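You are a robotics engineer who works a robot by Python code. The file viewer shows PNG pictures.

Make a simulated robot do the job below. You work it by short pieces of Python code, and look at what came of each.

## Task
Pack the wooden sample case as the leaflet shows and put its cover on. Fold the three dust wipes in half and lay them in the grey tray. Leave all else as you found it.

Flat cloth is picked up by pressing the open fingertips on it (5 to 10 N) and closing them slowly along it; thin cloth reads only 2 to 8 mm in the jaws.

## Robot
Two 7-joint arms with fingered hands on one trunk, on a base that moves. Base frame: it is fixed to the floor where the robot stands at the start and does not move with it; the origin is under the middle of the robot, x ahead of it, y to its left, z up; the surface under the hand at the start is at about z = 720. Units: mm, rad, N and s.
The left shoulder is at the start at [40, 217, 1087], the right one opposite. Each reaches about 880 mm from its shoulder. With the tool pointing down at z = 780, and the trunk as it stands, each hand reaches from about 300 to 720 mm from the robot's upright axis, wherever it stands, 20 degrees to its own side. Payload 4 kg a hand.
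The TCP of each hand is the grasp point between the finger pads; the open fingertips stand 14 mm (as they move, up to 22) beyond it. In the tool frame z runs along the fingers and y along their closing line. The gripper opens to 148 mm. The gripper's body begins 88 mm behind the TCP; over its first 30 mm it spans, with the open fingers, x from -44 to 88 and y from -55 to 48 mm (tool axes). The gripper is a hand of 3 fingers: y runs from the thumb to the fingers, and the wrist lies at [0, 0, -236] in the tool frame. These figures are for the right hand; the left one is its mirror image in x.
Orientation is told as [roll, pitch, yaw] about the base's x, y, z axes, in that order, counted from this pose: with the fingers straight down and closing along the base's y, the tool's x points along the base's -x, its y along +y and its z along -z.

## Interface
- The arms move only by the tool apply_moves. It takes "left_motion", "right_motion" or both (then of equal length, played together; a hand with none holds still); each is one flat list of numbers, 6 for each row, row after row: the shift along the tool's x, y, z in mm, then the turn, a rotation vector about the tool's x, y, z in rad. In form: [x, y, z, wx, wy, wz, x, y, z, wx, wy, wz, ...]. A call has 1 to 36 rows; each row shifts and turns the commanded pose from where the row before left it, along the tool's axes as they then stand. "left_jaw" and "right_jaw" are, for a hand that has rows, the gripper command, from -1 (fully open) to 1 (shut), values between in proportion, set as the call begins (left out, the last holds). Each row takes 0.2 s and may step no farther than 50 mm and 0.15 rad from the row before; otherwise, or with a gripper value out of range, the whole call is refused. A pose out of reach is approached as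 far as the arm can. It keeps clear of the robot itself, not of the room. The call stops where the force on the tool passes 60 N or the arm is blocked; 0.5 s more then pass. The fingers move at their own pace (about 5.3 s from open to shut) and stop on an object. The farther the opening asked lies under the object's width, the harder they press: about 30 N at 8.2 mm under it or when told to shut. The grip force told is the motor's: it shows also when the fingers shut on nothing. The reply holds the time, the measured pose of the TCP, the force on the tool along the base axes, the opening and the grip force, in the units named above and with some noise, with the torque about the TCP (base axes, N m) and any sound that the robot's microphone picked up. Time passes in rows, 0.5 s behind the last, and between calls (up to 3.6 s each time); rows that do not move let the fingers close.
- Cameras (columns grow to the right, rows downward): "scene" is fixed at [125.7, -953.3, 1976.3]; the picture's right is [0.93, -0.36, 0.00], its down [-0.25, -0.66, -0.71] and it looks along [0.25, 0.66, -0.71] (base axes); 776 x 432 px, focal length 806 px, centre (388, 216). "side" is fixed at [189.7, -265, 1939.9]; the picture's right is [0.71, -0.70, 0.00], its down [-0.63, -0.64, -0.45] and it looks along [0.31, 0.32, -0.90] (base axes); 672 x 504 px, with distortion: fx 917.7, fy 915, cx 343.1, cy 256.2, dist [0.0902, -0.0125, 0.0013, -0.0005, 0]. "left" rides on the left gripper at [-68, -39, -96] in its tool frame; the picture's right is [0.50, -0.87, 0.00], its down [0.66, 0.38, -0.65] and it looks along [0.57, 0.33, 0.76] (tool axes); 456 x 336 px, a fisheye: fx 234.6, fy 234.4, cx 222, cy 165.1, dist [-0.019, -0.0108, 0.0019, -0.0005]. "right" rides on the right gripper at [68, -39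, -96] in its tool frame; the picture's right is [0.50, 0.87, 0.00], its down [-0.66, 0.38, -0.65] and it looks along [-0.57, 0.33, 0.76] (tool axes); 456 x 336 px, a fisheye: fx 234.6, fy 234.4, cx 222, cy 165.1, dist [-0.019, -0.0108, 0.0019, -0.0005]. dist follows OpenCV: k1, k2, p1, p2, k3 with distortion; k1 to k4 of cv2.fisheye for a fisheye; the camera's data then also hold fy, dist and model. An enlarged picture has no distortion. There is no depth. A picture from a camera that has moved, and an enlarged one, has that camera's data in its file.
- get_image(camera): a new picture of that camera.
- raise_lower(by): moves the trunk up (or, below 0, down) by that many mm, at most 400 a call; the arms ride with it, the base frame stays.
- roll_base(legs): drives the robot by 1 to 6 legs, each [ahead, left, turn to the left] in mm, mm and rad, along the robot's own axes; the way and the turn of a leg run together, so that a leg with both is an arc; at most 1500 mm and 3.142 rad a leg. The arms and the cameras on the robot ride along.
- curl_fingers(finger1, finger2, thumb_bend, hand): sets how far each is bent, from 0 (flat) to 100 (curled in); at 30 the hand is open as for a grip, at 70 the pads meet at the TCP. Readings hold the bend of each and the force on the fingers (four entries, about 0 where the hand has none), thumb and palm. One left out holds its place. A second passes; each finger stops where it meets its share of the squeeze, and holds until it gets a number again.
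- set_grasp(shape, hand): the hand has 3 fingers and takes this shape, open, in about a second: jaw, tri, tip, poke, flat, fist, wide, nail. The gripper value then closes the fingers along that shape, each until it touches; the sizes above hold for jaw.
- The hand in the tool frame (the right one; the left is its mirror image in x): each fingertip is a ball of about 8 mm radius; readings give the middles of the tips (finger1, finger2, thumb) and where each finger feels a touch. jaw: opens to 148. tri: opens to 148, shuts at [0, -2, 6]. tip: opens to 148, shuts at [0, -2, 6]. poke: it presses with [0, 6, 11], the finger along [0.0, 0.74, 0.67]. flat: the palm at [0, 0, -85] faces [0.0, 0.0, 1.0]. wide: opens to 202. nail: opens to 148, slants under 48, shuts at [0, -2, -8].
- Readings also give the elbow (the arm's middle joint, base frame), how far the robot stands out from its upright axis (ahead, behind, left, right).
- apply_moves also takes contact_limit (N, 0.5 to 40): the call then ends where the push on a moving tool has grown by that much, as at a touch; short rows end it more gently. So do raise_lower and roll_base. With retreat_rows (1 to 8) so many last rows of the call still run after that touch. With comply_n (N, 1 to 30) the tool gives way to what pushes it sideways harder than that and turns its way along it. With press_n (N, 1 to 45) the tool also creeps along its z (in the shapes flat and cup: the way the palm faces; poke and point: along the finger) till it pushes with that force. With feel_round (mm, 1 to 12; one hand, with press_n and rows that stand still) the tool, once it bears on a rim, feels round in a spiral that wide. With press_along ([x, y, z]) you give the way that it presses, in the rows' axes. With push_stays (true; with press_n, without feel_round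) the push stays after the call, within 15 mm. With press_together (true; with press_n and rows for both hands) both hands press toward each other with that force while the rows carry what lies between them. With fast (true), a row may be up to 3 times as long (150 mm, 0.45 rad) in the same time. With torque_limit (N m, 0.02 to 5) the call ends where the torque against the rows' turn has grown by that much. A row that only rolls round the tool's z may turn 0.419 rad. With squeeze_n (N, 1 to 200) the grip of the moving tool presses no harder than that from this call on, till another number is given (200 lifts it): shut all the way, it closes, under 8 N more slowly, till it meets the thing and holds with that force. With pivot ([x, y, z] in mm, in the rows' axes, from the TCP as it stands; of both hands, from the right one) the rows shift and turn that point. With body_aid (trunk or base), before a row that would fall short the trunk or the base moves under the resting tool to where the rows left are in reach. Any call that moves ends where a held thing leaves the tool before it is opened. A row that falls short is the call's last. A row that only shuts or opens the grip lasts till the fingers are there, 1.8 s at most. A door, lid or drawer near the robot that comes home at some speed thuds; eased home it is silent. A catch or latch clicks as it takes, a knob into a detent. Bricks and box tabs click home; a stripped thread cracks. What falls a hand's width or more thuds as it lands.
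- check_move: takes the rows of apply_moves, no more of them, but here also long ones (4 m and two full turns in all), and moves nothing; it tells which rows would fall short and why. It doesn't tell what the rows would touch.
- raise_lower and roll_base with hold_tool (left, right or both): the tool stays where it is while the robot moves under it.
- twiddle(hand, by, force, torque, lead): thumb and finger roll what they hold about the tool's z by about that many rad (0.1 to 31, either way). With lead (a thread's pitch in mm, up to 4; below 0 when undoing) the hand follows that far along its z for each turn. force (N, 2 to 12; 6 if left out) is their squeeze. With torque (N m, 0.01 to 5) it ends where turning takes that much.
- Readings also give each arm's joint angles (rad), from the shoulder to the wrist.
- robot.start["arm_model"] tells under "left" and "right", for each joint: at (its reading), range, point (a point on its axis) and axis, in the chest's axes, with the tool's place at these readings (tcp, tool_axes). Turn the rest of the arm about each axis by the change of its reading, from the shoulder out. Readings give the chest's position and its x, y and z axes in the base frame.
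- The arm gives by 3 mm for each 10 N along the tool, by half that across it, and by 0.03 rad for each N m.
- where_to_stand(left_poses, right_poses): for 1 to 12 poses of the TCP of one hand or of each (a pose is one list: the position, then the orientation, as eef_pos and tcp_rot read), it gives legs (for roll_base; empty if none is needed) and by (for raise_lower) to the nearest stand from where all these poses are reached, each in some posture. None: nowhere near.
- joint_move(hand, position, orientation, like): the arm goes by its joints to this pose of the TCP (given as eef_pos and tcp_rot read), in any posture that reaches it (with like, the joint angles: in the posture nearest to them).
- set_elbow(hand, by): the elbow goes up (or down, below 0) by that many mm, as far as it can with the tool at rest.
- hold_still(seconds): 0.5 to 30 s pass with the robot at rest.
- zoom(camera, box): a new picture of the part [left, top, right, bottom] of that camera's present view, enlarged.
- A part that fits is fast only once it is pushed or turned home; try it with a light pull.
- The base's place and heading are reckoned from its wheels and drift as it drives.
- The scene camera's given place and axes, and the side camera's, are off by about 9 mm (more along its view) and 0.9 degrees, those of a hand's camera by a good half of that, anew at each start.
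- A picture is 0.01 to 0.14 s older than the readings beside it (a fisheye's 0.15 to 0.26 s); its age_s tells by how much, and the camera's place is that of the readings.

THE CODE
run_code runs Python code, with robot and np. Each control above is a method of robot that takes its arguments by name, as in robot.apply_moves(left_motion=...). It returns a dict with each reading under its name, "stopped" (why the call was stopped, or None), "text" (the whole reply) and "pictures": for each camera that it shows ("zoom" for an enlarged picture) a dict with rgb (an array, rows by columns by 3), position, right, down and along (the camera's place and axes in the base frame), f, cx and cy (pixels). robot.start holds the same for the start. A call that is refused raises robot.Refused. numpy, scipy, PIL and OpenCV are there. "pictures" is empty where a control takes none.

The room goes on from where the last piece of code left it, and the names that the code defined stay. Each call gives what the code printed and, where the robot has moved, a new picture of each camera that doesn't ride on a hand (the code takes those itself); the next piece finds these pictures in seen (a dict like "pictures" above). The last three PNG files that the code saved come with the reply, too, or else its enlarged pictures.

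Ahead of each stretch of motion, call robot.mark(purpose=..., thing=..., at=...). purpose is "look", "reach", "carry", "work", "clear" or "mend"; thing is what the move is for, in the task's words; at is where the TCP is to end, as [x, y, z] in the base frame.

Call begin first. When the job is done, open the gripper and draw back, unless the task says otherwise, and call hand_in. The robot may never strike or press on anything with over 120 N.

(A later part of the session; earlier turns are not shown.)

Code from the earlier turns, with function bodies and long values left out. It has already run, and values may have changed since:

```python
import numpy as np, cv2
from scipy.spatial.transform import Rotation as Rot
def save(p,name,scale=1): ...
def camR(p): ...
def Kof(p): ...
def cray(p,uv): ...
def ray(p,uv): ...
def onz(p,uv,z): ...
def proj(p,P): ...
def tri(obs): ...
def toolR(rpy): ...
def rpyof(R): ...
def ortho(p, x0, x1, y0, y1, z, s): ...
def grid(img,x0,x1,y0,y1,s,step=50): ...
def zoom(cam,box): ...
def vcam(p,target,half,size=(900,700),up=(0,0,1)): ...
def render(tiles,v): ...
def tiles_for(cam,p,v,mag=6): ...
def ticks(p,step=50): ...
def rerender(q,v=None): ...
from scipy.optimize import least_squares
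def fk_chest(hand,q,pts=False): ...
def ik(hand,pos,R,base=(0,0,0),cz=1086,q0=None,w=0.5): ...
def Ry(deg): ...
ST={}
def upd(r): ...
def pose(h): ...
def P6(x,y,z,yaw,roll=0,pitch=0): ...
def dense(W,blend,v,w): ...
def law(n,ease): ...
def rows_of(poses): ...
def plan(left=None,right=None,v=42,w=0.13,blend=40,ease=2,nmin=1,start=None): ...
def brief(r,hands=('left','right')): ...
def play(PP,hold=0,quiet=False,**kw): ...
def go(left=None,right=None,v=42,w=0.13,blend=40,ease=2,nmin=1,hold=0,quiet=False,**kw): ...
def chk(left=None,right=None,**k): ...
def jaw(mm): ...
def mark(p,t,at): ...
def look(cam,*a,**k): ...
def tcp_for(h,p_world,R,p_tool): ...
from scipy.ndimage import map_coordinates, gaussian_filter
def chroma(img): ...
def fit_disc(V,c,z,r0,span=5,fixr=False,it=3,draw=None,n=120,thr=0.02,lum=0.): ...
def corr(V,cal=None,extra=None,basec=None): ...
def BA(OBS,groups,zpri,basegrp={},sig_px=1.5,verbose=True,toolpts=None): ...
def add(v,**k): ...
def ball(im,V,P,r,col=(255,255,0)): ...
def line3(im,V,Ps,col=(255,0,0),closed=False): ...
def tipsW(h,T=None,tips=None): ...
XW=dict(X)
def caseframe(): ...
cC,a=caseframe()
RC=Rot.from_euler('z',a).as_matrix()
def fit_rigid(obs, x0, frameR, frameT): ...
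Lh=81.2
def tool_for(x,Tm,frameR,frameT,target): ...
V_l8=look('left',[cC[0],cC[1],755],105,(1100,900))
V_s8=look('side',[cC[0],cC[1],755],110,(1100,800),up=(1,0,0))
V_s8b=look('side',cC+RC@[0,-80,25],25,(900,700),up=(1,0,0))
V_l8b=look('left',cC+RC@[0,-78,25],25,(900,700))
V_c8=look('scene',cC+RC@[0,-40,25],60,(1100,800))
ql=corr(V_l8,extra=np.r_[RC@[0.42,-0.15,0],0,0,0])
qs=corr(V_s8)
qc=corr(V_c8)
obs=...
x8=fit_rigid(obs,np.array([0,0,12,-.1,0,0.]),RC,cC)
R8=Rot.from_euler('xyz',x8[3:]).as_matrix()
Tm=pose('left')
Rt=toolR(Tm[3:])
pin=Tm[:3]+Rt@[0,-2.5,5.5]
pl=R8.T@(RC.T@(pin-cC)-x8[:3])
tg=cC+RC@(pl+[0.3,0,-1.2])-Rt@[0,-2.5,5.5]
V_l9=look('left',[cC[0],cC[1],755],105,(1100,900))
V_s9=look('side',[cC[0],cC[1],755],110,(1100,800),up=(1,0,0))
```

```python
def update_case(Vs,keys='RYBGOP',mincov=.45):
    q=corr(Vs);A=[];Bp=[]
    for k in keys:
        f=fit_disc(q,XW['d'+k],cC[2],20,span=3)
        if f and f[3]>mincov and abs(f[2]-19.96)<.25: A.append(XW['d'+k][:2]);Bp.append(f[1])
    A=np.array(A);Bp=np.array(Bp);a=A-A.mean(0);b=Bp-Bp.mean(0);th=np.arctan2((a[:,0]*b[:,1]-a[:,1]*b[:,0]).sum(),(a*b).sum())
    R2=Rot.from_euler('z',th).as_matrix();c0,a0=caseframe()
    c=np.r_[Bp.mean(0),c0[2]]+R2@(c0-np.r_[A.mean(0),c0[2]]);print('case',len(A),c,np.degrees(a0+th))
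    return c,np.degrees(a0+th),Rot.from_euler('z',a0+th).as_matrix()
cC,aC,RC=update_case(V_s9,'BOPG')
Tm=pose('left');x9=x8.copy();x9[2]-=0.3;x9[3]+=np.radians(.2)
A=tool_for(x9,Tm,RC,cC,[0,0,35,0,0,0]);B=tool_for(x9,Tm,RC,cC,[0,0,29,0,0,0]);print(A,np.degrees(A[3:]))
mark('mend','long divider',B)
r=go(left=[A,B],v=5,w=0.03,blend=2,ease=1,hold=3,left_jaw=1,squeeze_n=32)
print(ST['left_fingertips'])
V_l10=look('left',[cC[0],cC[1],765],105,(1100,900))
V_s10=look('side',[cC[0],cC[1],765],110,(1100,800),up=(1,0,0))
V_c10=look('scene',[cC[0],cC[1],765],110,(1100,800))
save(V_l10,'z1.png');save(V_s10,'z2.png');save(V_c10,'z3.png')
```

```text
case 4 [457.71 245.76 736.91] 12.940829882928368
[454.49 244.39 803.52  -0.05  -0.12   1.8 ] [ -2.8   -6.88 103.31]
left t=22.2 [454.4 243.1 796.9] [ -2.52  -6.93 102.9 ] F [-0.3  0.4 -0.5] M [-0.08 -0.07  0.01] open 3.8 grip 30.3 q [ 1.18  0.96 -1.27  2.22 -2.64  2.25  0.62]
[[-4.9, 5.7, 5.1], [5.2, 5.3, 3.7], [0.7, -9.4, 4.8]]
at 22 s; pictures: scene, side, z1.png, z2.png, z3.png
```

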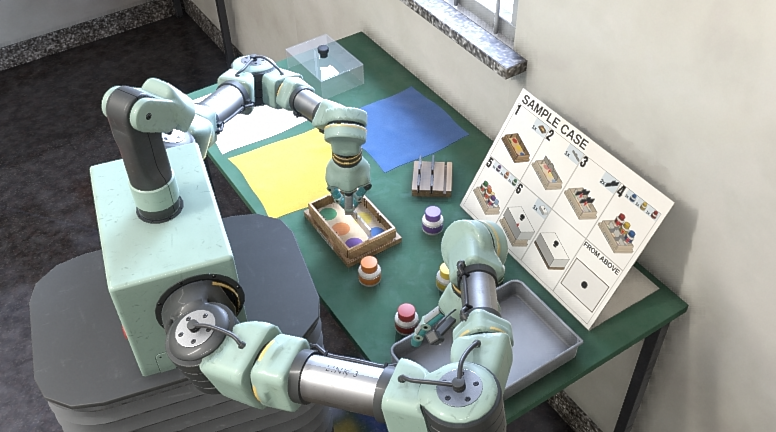

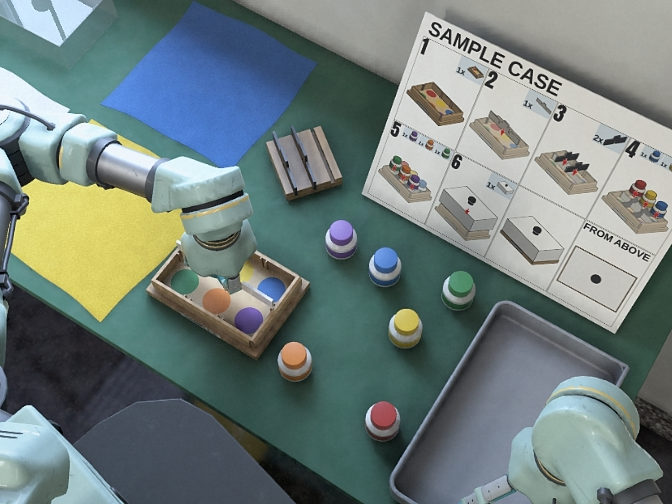

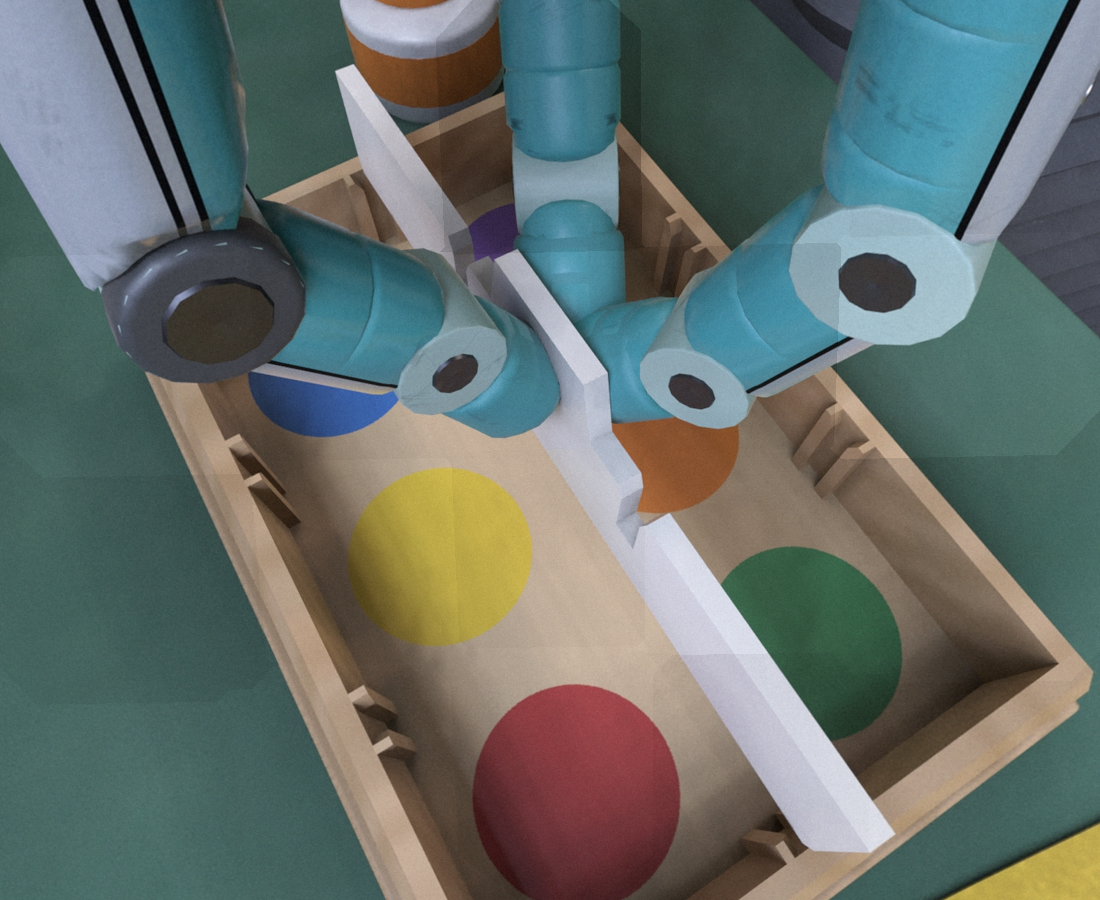

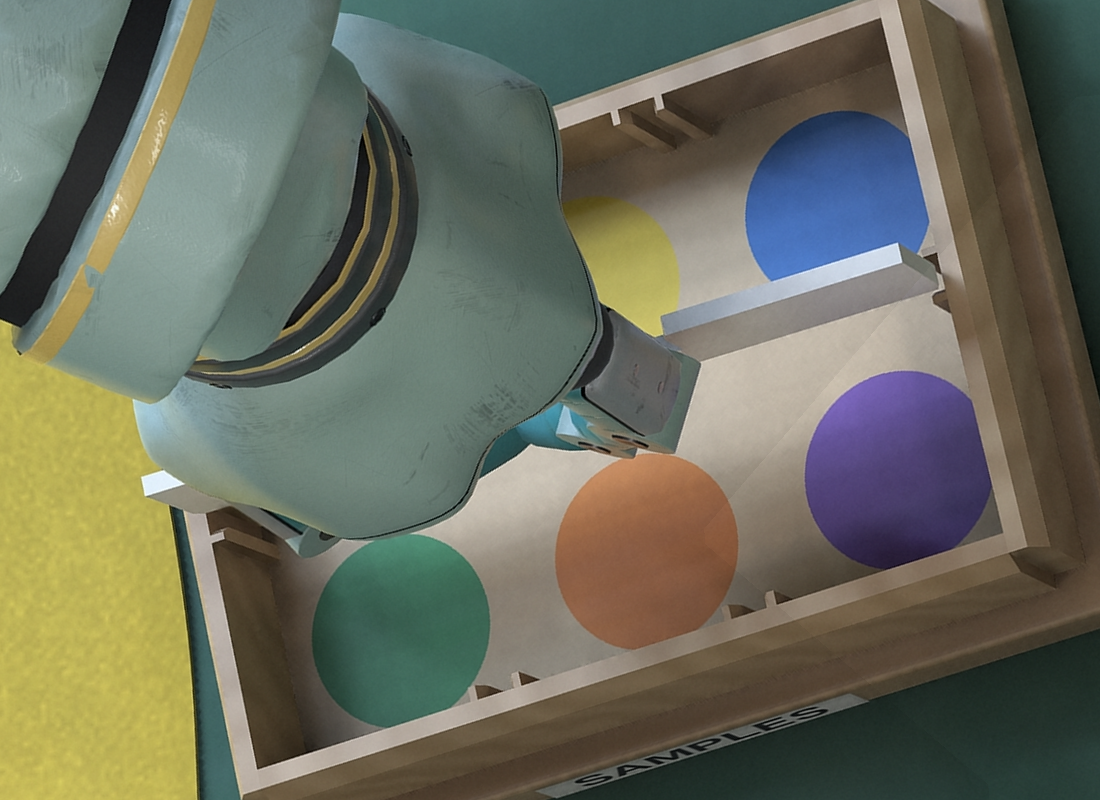

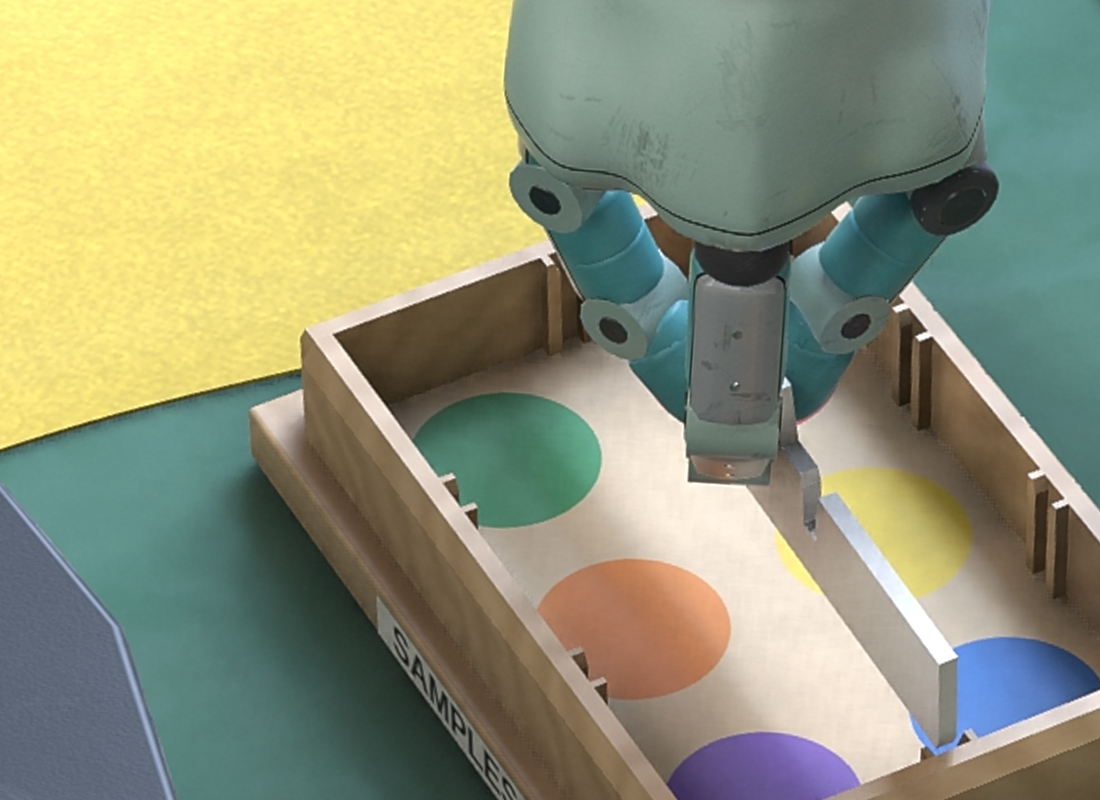

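```python
DL={'R':(28,56),'Y':(28,0),'B':(28,-56),'G':(-28,56),'O':(-28,0),'P':(-28,-56)}
c0,a0=caseframe();R00=Rot.from_euler('z',a0).as_matrix();DLoc={k:R00.T@(XW['d'+k]-c0) for k in DL}; print(DLoc)
def stop_extra(V,keys='RYBGOP',pts=()):
    q=corr(V);ob=[]
    for k in keys:
        P=cC+RC@DLoc[k];f=fit_disc(q,P,cC[2],20,span=2.5)
        if f and f[3]>.4 and abs(f[2]-19.96)<.4: ob.append((P,f[0],.7 if f[3]>.7 else 2))
    ob+=[(P,np.array(uv),1.5) for P,uv in pts]
    def f(e): q=corr(V,extra=e);return np.r_[np.concatenate([(proj(q,P)-uv)/s for P,uv,s in ob]),e/np.r_[[.8]*3,[.002]*3]]
    e=least_squares(f,np.zeros(6),x_scale='jac',loss='soft_l1',f_scale=2).x;print('extra',len(ob),e[:3],np.degrees(e[3:]));return e
cC,aC,RC=update_case(V_s10,'BOPG')
e10=stop_extra(V_l10,pts=[(cC+RC@[-53.7,81.8,25.6],(1058,663))])
ql=corr(V_l10,extra=e10);qs=corr(V_s10);qc=corr(V_c10)
obs=[(ql,(2,-Lh,26),(335,71)),(ql,(-2,-Lh,26),(354,64)),(ql,(2,Lh,26),(869,853)),(ql,(-2,Lh,26),(894,834)),(ql,(2,Lh,1.5),(812,851)),
(ql,(2,-13,39),(494,259)),(ql,(-2,-13,39),(517,250)),(ql,(2,13,39),(584,384)),(ql,(-2,13,39),(607,372)),
(qs,(2,-Lh,26),(897,242)),(qs,(-2,-Lh,26),(902,262)),(qs,(2,Lh,26),(141,477)),(qs,(-2,Lh,26),(145,497)),
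(qc,(-2,-Lh,26),(940,662)),(qc,(2,-Lh,26),(957,657)),(qc,(2,-Lh,1.5),(955,742))]
x10=fit_rigid(obs,np.array([0,0,29,0,0,0.]),RC,cC)
R8=Rot.from_euler('xyz',x10[3:]).as_matrix()
for nm,p in [('R bottom',(0,-Lh+1.5,0)),('R low',(0,-Lh,1.5)),('L bottom',(0,Lh-1.5,0)),('L low',(0,Lh,1.5))]: print(nm,x10[:3]+R8@p)
V_s10b=look('side',cC+RC@[0,-80,25],25,(900,700),up=(1,0,0)); V_l10b=look('left',cC+RC@[0,78,25],25,(900,700))
ims=[]
for V,q in((V_s10b,corr(V_s10b)),(V_l10b,corr(V_l10b,extra=e10))):
    im=V['rgb'].copy()
    for s in(-1,1):
        line3(im,q,[cC+RC@[u,s*81.8,25.6] for u in(-15,15)],(255,0,0))
        for t in(-3.8,3.8): line3(im,q,[cC+RC@[t,s*u,25.6] for u in(78,81.8)],(255,0,0))
    for t in(-2,2): line3(im,q,[cC+RC@(x10[:3]+R8@np.array(p)) for p in[(t,-Lh,26),(t,-Lh,1.5),(t,-Lh+1.5,0),(t,Lh-1.5,0),(t,Lh,1.5),(t,Lh,26)]],(0,255,0),True)
    ims.append(im)
save(ims[0],'z1.png');save(ims[1],'z2.png')
```

```text
{'R': array([27.96, 55.93, -0.03]), 'Y': array([27.92, -0.01, -0.01]), 'B': array([ 27.97, -55.88,  -0.  ]), 'G': array([-27.93,  55.92,  -0.03]), 'O': array([-27.96,  -0.04,   0.03]), 'P': array([-27.95, -55.93,   0.04])}
case 4 [457.74 245.77 736.91] 12.92964790159833
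extra 5 [ 0.22  0.24 -0.31] [ 0.01 -0.    0.02]
pos [-0.27 -0.2  28.64] deg [ 2.04 -1.47 -0.83] sd [0.21 0.08 0.14] [0.12 0.39 0.06]
res [[0.7, 0.4], [-0.1, 0.5], [0.8, -1.3], [0.7, -0.6], [-1.1, -1.6], [0.3, 0.5], [-0.0, -0.8], [-1.1, 1.1], [-0.1, 0.8], [0.1, 0.5], [-0.4, 0.1], [-0.3, -0.6], [-0.5, -1.6], [-1.4, 1.1], [-0.1, -1.1], [0.6, -1.9]]
R bottom [ -1.35 -79.84  25.8 ]
R low [ -1.41 -81.39  27.25]
L bottom [ 0.81 79.44 31.48]
L low [ 0.79 80.89 33.03]
at 22 s; pictures: z1.png, z2.png
```

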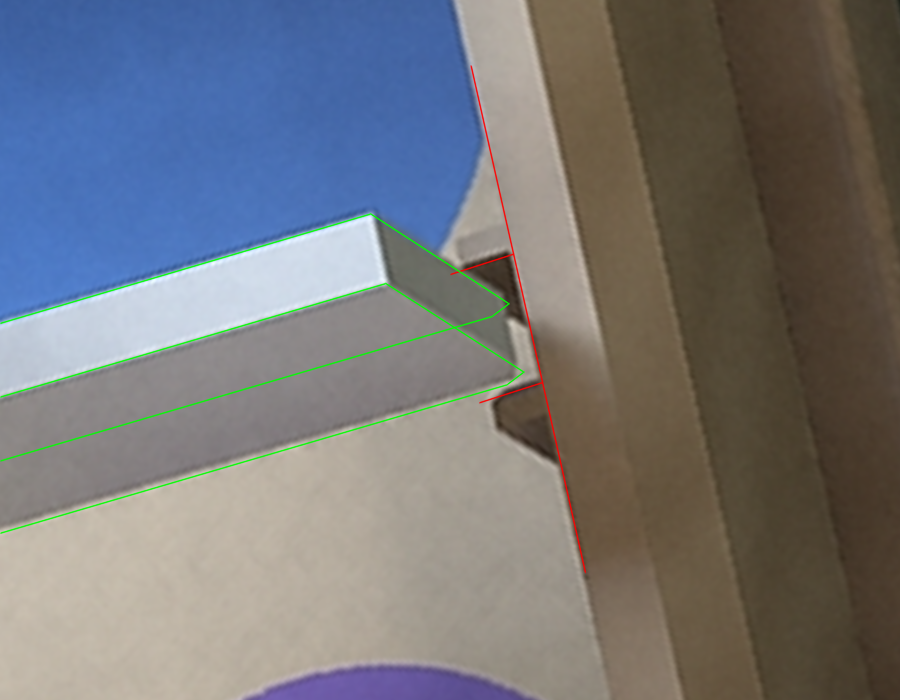

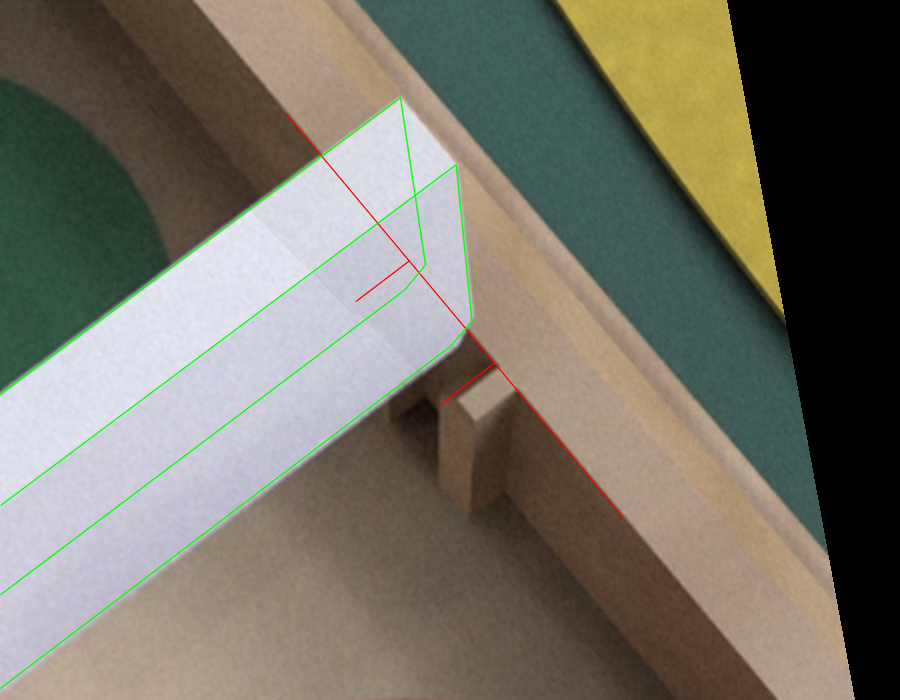

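```python
lib7=r'''
def edge_fit(views,x0,frameR,frameT,searches=(10,5,3),draw=False,prior=None):
    # views: list of (corrected view, [(p0,p1) local segments])
    x=np.array(x0,float);G=[gaussian_filter(np.log(V['rgb'].astype(float)+25),(1.2,1.2,0)) for V,_ in views]
    def W(x,P): return frameT+(x[:3]+P@Rot.from_euler('xyz',x[3:6]).as_matrix().T)@frameR.T
    for s in searches:
        M=[]
        for (V,segs),g in zip(views,G):
            H,Wd=g.shape[:2]
            for a,b in segs:
                a=np.array(a,float);b=np.array(b,float);u=proj(V,W(x,np.array([a,b])));L=np.linalg.norm(u[1]-u[0])
                if L<8: continue
                n=int(np.clip(L/8,3,14));t=np.linspace(.15,.85,n) if L<60 else np.linspace(.06,.94,n);P=a+np.outer(t,b-a);uv=proj(V,W(x,P));d=(u[1]-u[0])/L;nr=np.array([-d[1],d[0]])
                o=np.arange(-s-1,s+1.01,.25)
                for p,q in zip(P,uv):
                    if not(s+4<q[0]<Wd-s-4 and s+4<q[1]<H-s-4): continue
                    S=0
                    for k in(-2,0,2):
                        pp=q+k*d+np.outer(o,nr);S=S+np.stack([map_coordinates(g[...,j],[pp[:,1],pp[:,0]],order=1) for j in range(3)],-1)/3
                    gr=np.linalg.norm(S[8:]-S[:-8],axis=1);oo=o[4:-4];j=(gr*np.exp(-.5*(oo/(s*1.2))**2)).argmax()
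                    while 0<j<len(gr)-1 and max(gr[j-1],gr[j+1])>gr[j]: j+=1 if gr[j+1]>gr[j-1] else -1
                    if gr[j]>.04 and 0<j<len(gr)-1: M.append((V,p,q+oo[j]*nr,nr))
        ids={id(m[0]):m[0] for m in M};grp=[(V,np.array([m[1] for m in M if m[0] is V]),np.array([m[2] for m in M if m[0] is V]),np.array([m[3] for m in M if m[0] is V])) for V in ids.values()]
        def f(y):
            r=np.concatenate([((proj(V,W(y,P))-Q)*N).sum(1) for V,P,Q,N in grp])
            return np.r_[r,(y-np.array(x0))/np.array(prior if prior is not None else [5,5,5,.1,.1,.1])]
        so=least_squares(f,x,loss='cauchy',f_scale=1.0,x_scale='jac');x=so.x
    r=f(x)[:-6];print('edge fit n',len(r),'inl',(abs(r)<1.5).sum(),'pos',x[:3],'deg',np.degrees(x[3:6]))
    ims=[]
    if draw:
        for V,segs in views:
            im=V['rgb'].copy()
            for a,b in segs: line3(im,V,W(x,np.array([a,b],float)),(255,0,0))
            ims.append(im)
    return x,ims
def top_segs(a0,a1,h,ends=()):
    s=[((t,a0,h),(t,a1,h)) for t in(-2,2)]
    return s+[((-2,e,h),(2,e,h)) for e in ends]
'''
open('lib7.py','w').write(lib7); exec(lib7)
def long_views(ql,qs,qc):
    return [(ql,top_segs(-Lh,-36,26,[-Lh])+top_segs(36,Lh,26,[Lh])+top_segs(-13,13,39,[-13,13])+[((2,15,0),(2,Lh-2,0)),((2,-Lh,4),(2,-Lh,26)),((2,Lh,3),(2,Lh,26))]),
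     (qs,top_segs(-Lh,-36,26,[-Lh])+[((-2,-Lh+2,0),(-2,-35,0)),((2,-Lh,8),(2,-Lh,26)),((-2,Lh,26),(2,Lh,26))]),
     (qc,top_segs(-Lh,-36,26,[-Lh])+[((-2,-Lh+2,0),(-2,-20,0)),((2,-Lh,3),(2,-Lh,26)),((-2,-Lh,3),(-2,-Lh,26))])]
x10,ims=edge_fit(long_views(ql,qs,qc),x10,RC,cC,(4,3),True)
Tm=pose('left');A=tool_for(x10,Tm,RC,cC,[0,0,27.3,0,0,0]);print(A,np.degrees(A[3:]))
mark('carry','long divider',A)
r=go(left=[A],v=2,w=0.015,ease=1,hold=3)
def see_div(views,x0,tz=765):
    Vl=look('left',[cC[0],cC[1],tz],105,(1100,900));Vs=look('side',[cC[0],cC[1],tz],110,(1100,800),up=(1,0,0));Vc=look('scene',[cC[0],cC[1],tz],110,(1100,800))
    e=stop_extra(Vl);x,ims=edge_fit(views(corr(Vl,extra=e),corr(Vs),corr(Vc)),x0,RC,cC,draw=True)
    return x,ims,(Vl,Vs,Vc,e)
x11,ims,VV=see_div(long_views,[0,0,27.3,0,0,0])
save(ims[0],'z1.png');save(ims[1],'z2.png')
```

```text
edge fit n 239 inl 236 pos [-0.02 -0.16 28.76] deg [ 2.2  -1.88 -0.87]
[455.16 244.62 795.59  -0.01  -0.08   1.81] [ -0.6   -4.76 103.54]
left t=23.9 [455.1 244.4 795.7] [ -0.97  -4.93 103.3 ] F [-0.7  0.3 -0.3] M [-0.06 -0.1   0.  ] open 3.8 grip 30.1 q [ 1.15  0.97 -1.23  2.2  -2.59  2.22  0.61]
extra 4 [0.19 0.16 0.05] [-0.   -0.01  0.  ]
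edge fit n 242 inl 239 pos [ 0.   -0.24 27.71] deg [ 0.17 -0.39 -0.3 ]
at 24 s; pictures: scene, side, z1.png, z2.png
```

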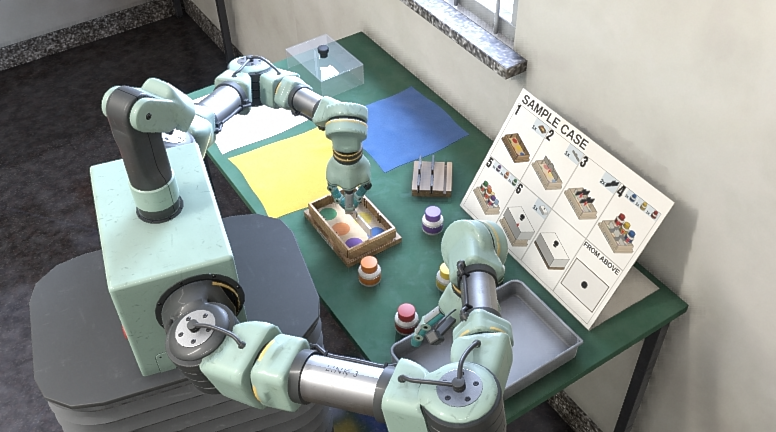

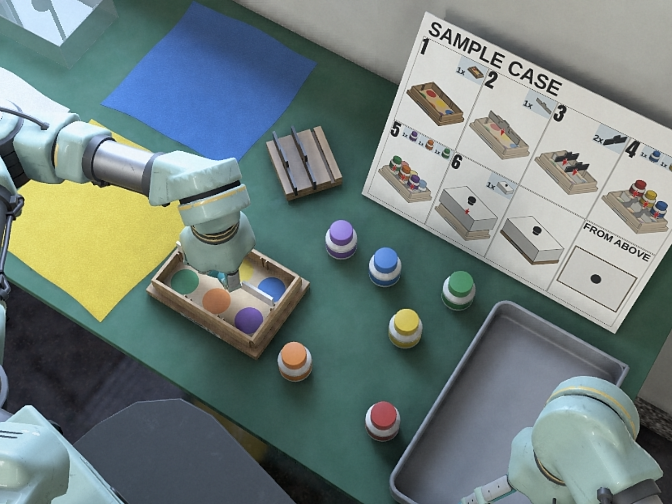

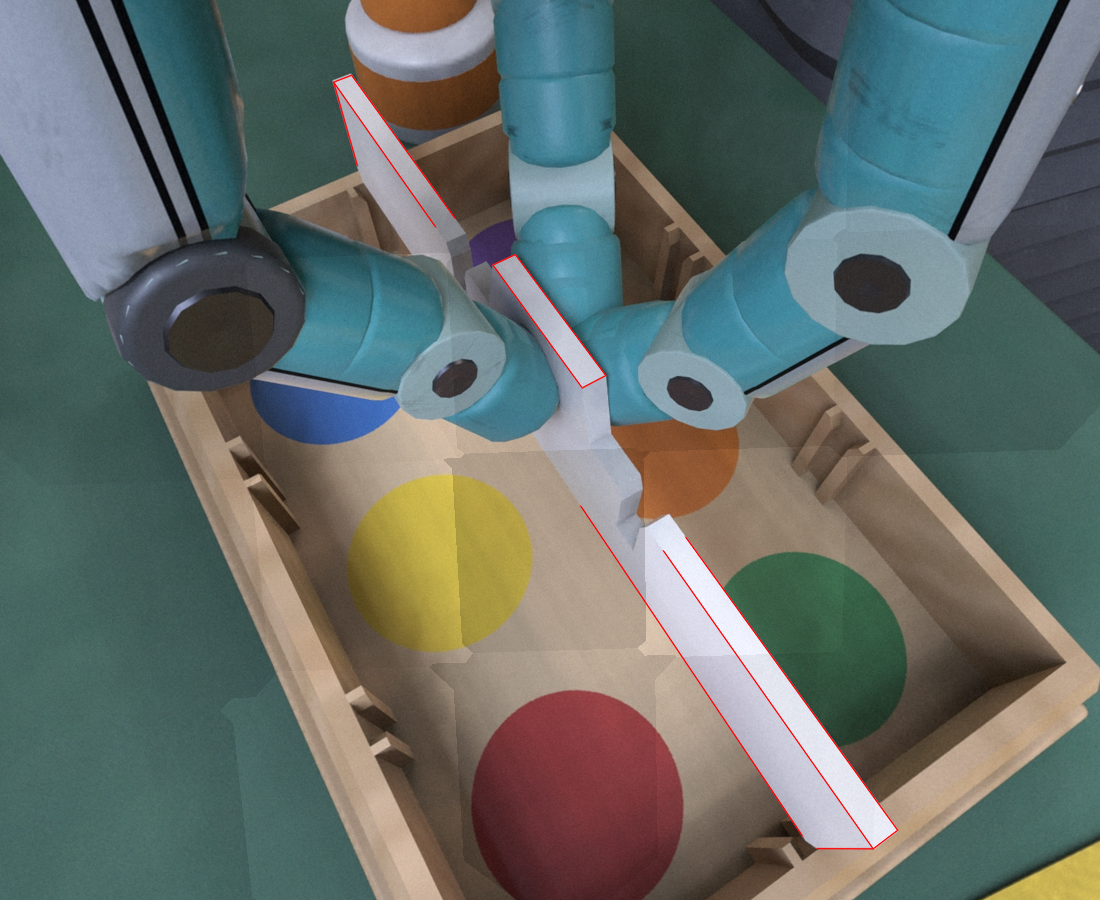

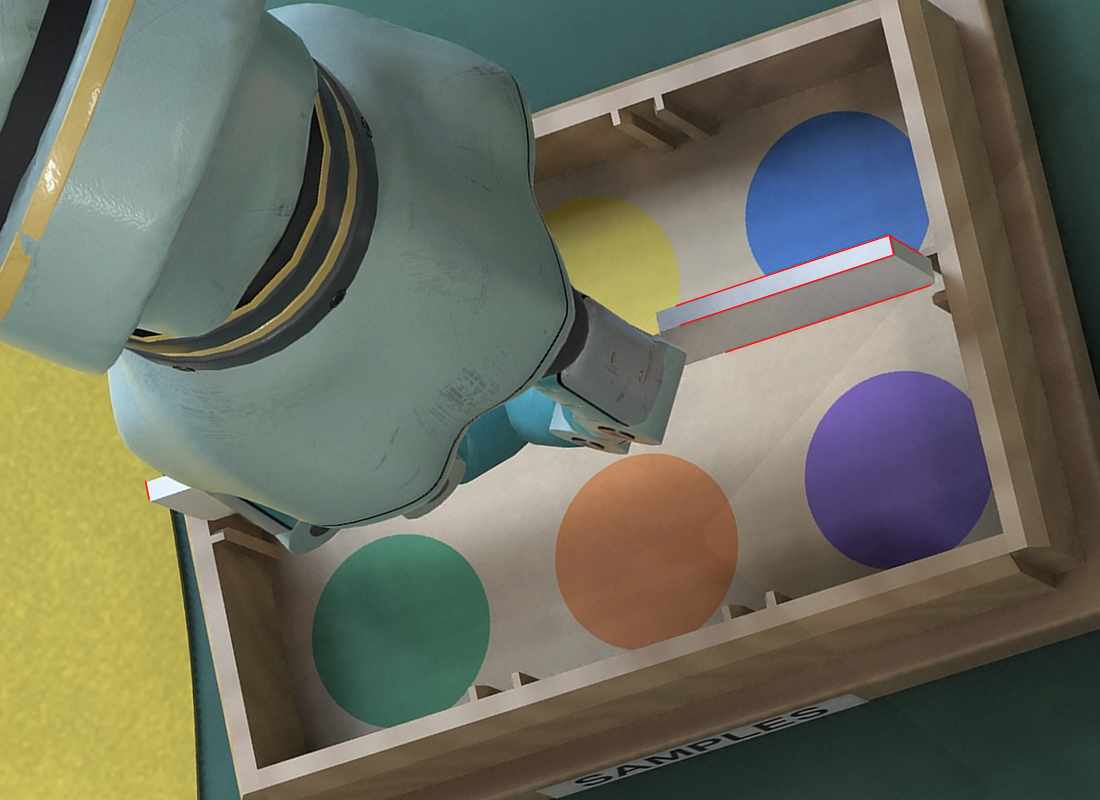

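```python
Tm=pose('left');A=tool_for(x11,Tm,RC,cC,[0,0.1,20.5,0,0,0])
mark('carry','long divider',tool_for(x11,Tm,RC,cC,[0,0,0,0,0,0]))
r=go(left=[A],v=2.5,w=0.015,ease=1,hold=3,contact_limit=5)
x12,ims,VV=see_div(long_views,[0,0,20.5,0,0,0],760)
save(ims[0],'z1.png');save(ims[1],'z2.png')
```

```text
left t=25.5 [455.2 244.8 788.7] [ -0.17  -4.81 103.59] F [-0.3  0.2 -0.1] M [-0.04 -0.05  0.01] open 3.8 grip 30.3 q [ 1.14  0.97 -1.23  2.18 -2.59  2.21  0.61]
extra 3 [0.28 0.07 0.03] [ 0.   -0.    0.01]
edge fit n 240 inl 235 pos [-0.21  0.13 20.45] deg [0.13 0.38 0.05]
at 26 s; pictures: scene, side, z1.png, z2.png
```

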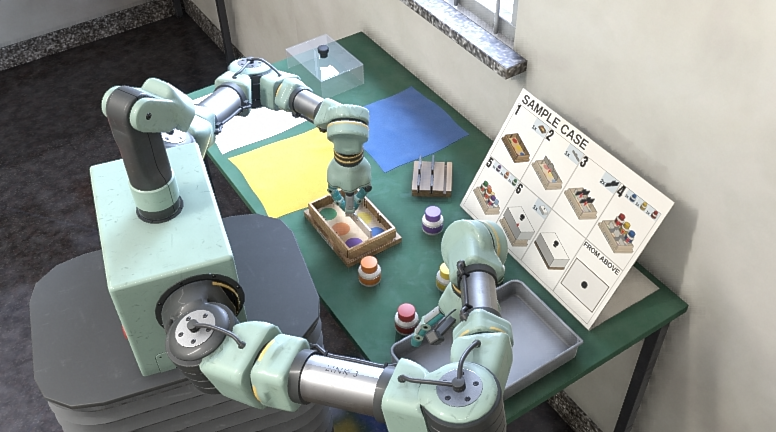

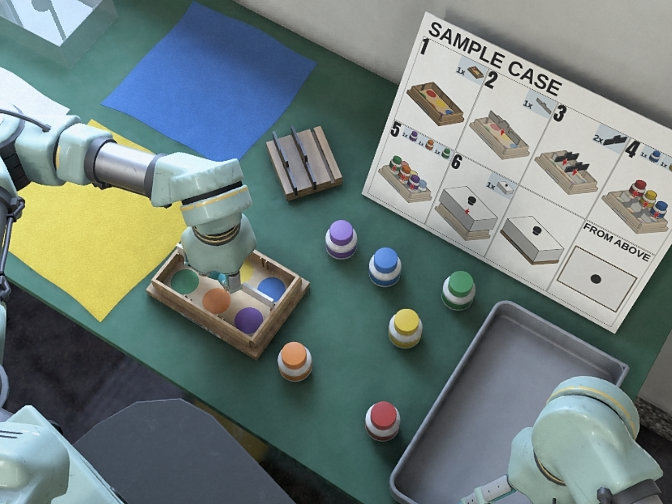

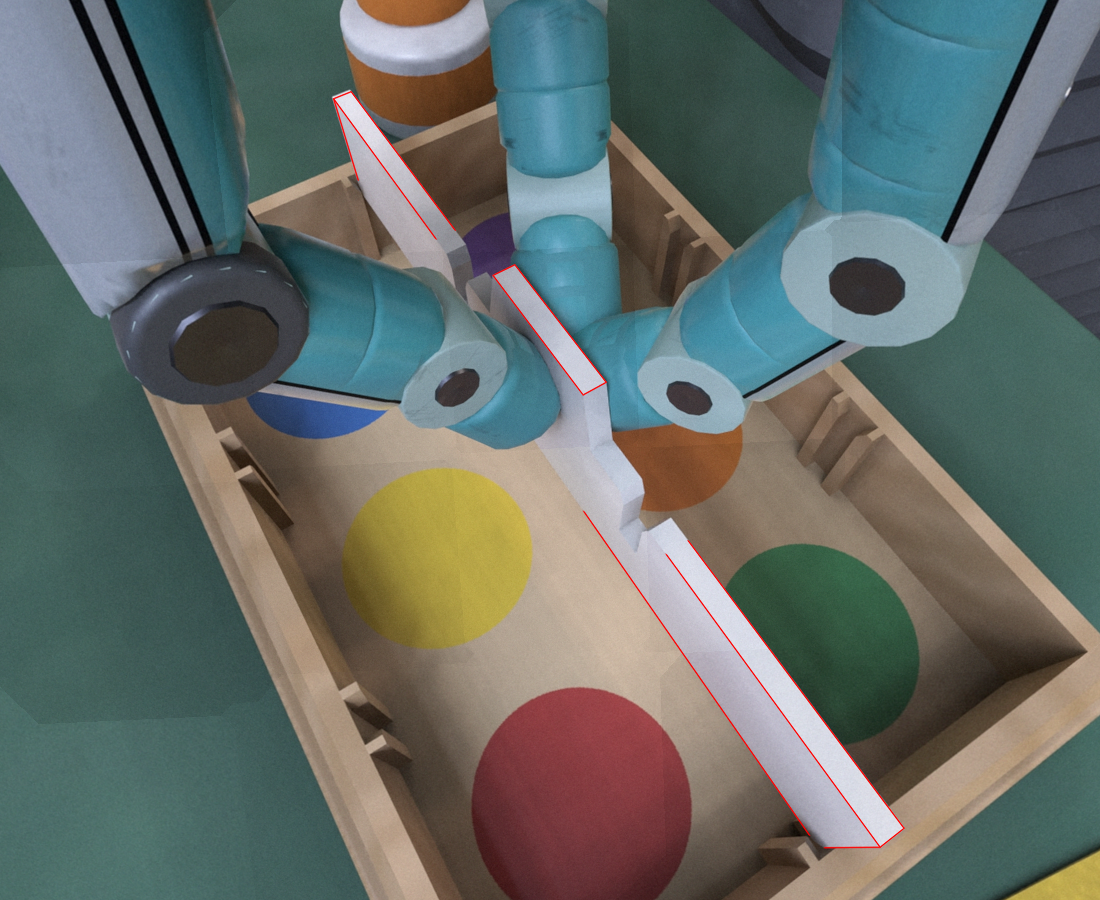

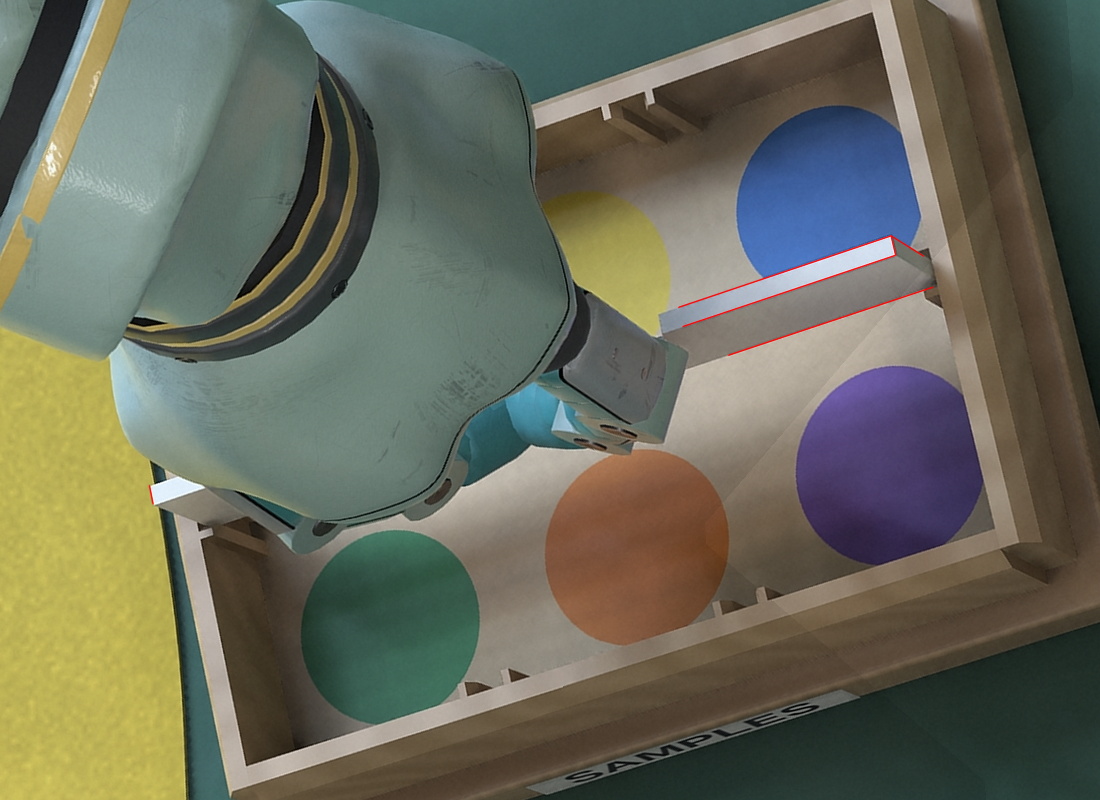

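```python
Tm=pose('left');A=Tm.copy();A[:3]+=RC@[0.1,-0.1,-22]
r=go(left=[A],v=4,ease=1,hold=3,contact_limit=5)
x13,ims,VV=see_div(long_views,[0,0,x12[2]+pose('left')[2]-Tm[2],0,0,0],755)
save(ims[0],'z1.png');save(ims[1],'z2.png')
```

```text
left t=27.7 [455.5 244.3 767.6] [ -0.29  -4.81 103.59] F [-0.5  0.9  4.2] M [ 0.   -0.04  0.01] open 3.8 grip 30.5 q [ 1.09  0.96 -1.24  2.16 -2.61  2.16  0.63]
extra 3 [ 0.25  0.03 -0.07] [-0.   -0.    0.01]
edge fit n 210 inl 199 pos [ 0.04 -0.42 -0.22] deg [ 0.02  0.13 -0.04]
at 28 s; pictures: scene, side, z1.png, z2.png
```

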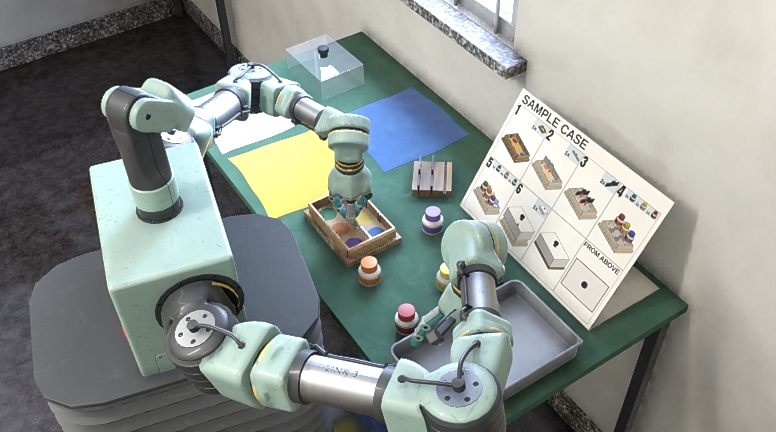

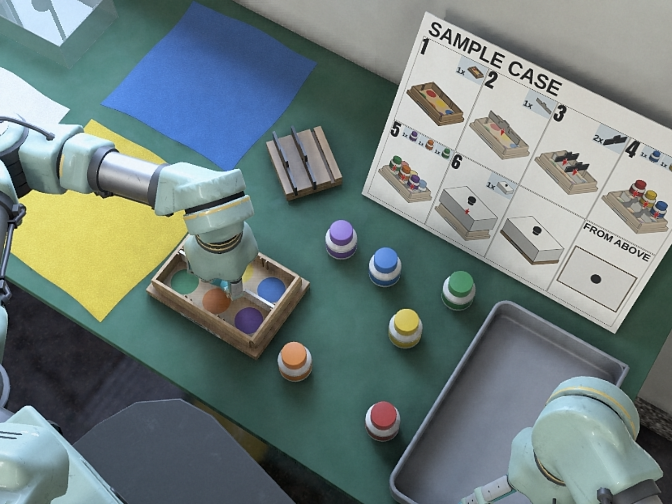

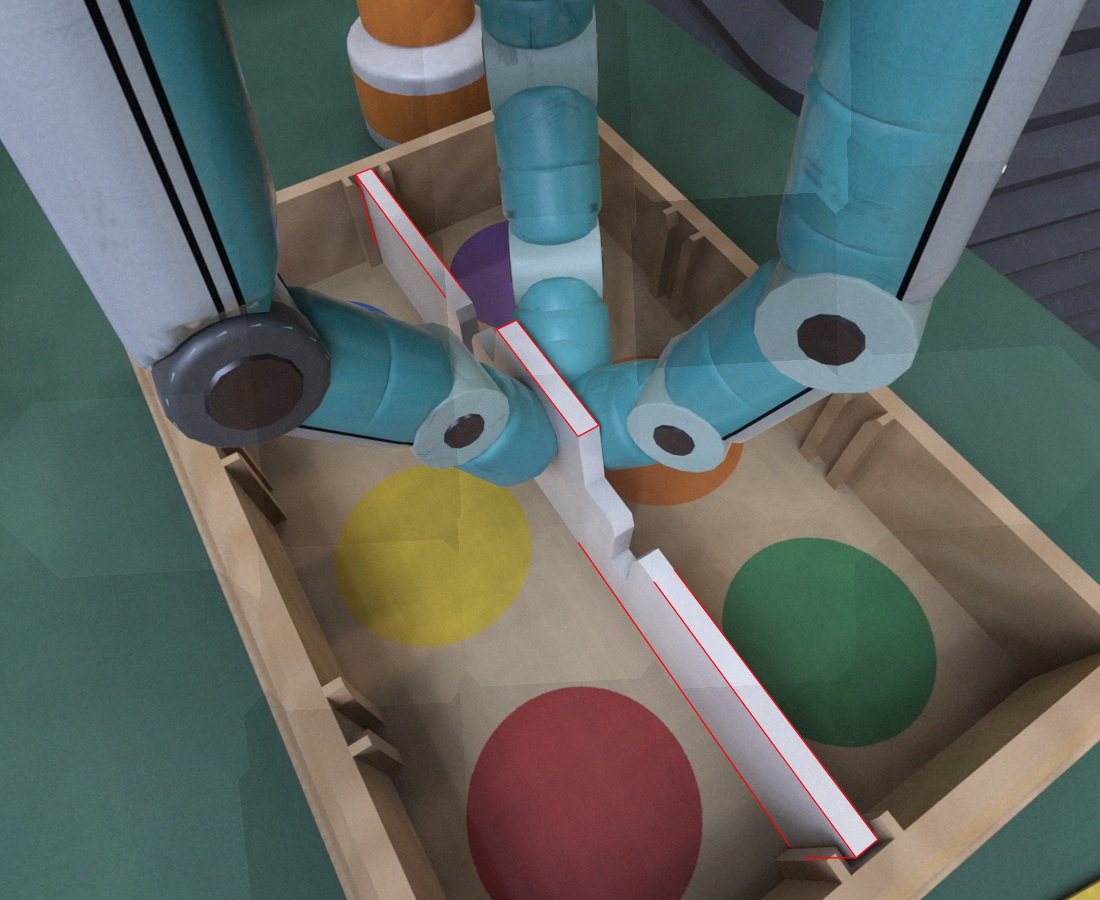

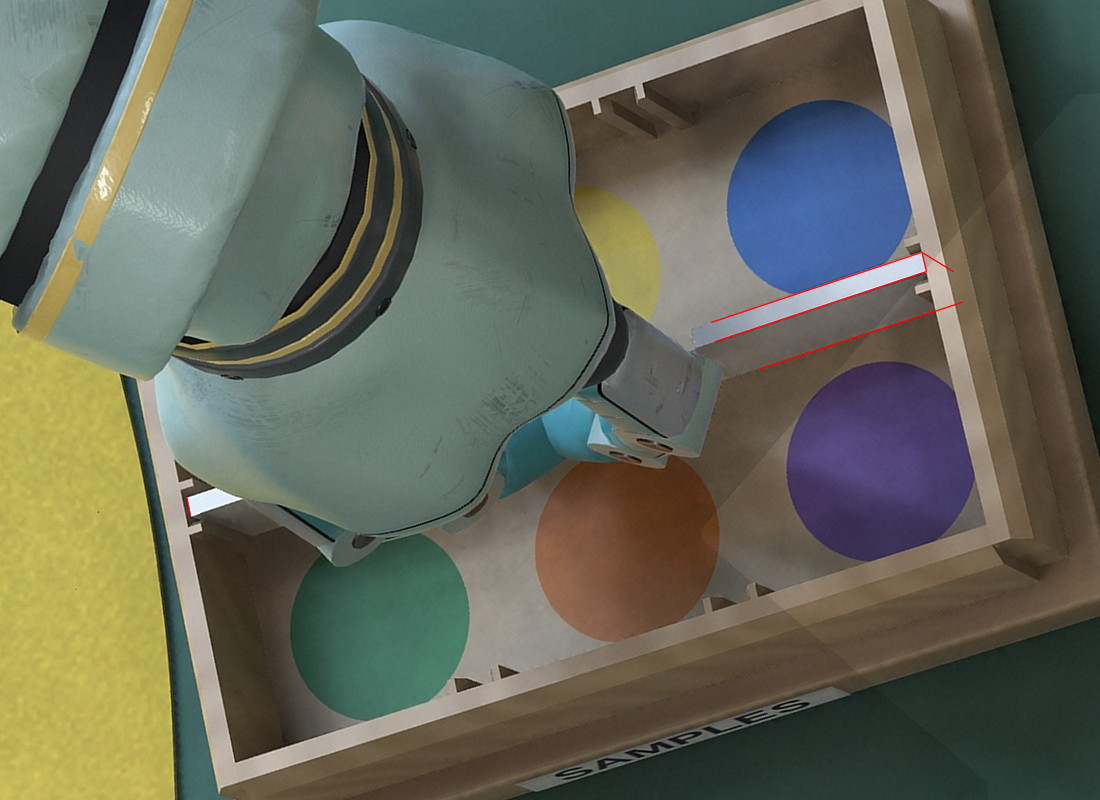

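```python
Sh=53.1
V_sr2=look('side',[668,322,750],80,(1000,800),up=(1,0,0));V_cr2=look('scene',[668,322,750],80,(1000,800))
def rack_views(qs,qc):
    t=top_segs(-Sh,-16,26,[-Sh])+top_segs(24,Sh,26,[Sh])+top_segs(-13,13,39,[-13,13])
    return [(qs,t+[((-2,-Sh,2),(-2,-Sh,26)),((2,-Sh,4),(2,-Sh,26))]),(qc,t+[((-2,-Sh,2),(-2,-Sh,26)),((2,-Sh,2),(2,-Sh,26))])]
I3=np.eye(3);Z3=np.zeros(3);XR={}
for n in 'MN':
    c=(XW[n+'_l']+XW[n+'_r'])/2-[0,0,26];d=XW[n+'_l']-XW[n+'_r'];a=np.arctan2(-d[0],d[1]);print(n,c,np.degrees(a))
    XR[n],ims=edge_fit(rack_views(corr(V_sr2),corr(V_cr2)),np.r_[c,0,0,a],I3,Z3,draw=True,prior=[3,3,.2,.01,.05,.05])
    if n=='M': save(ims[0],'z1.png');save(ims[1],'z2.png')
```

```text
M [681.07 322.47 732.32] -24.57889132981187
edge fit n 219 inl 213 pos [680.24 322.8  732.89] deg [  0.32   0.   -24.69]
N [653.81 335.09 732.31] -24.469300272750967
edge fit n 218 inl 212 pos [653.1  335.34 732.76] deg [  0.34  -0.07 -24.67]
at 28 s; pictures: z1.png, z2.png
```

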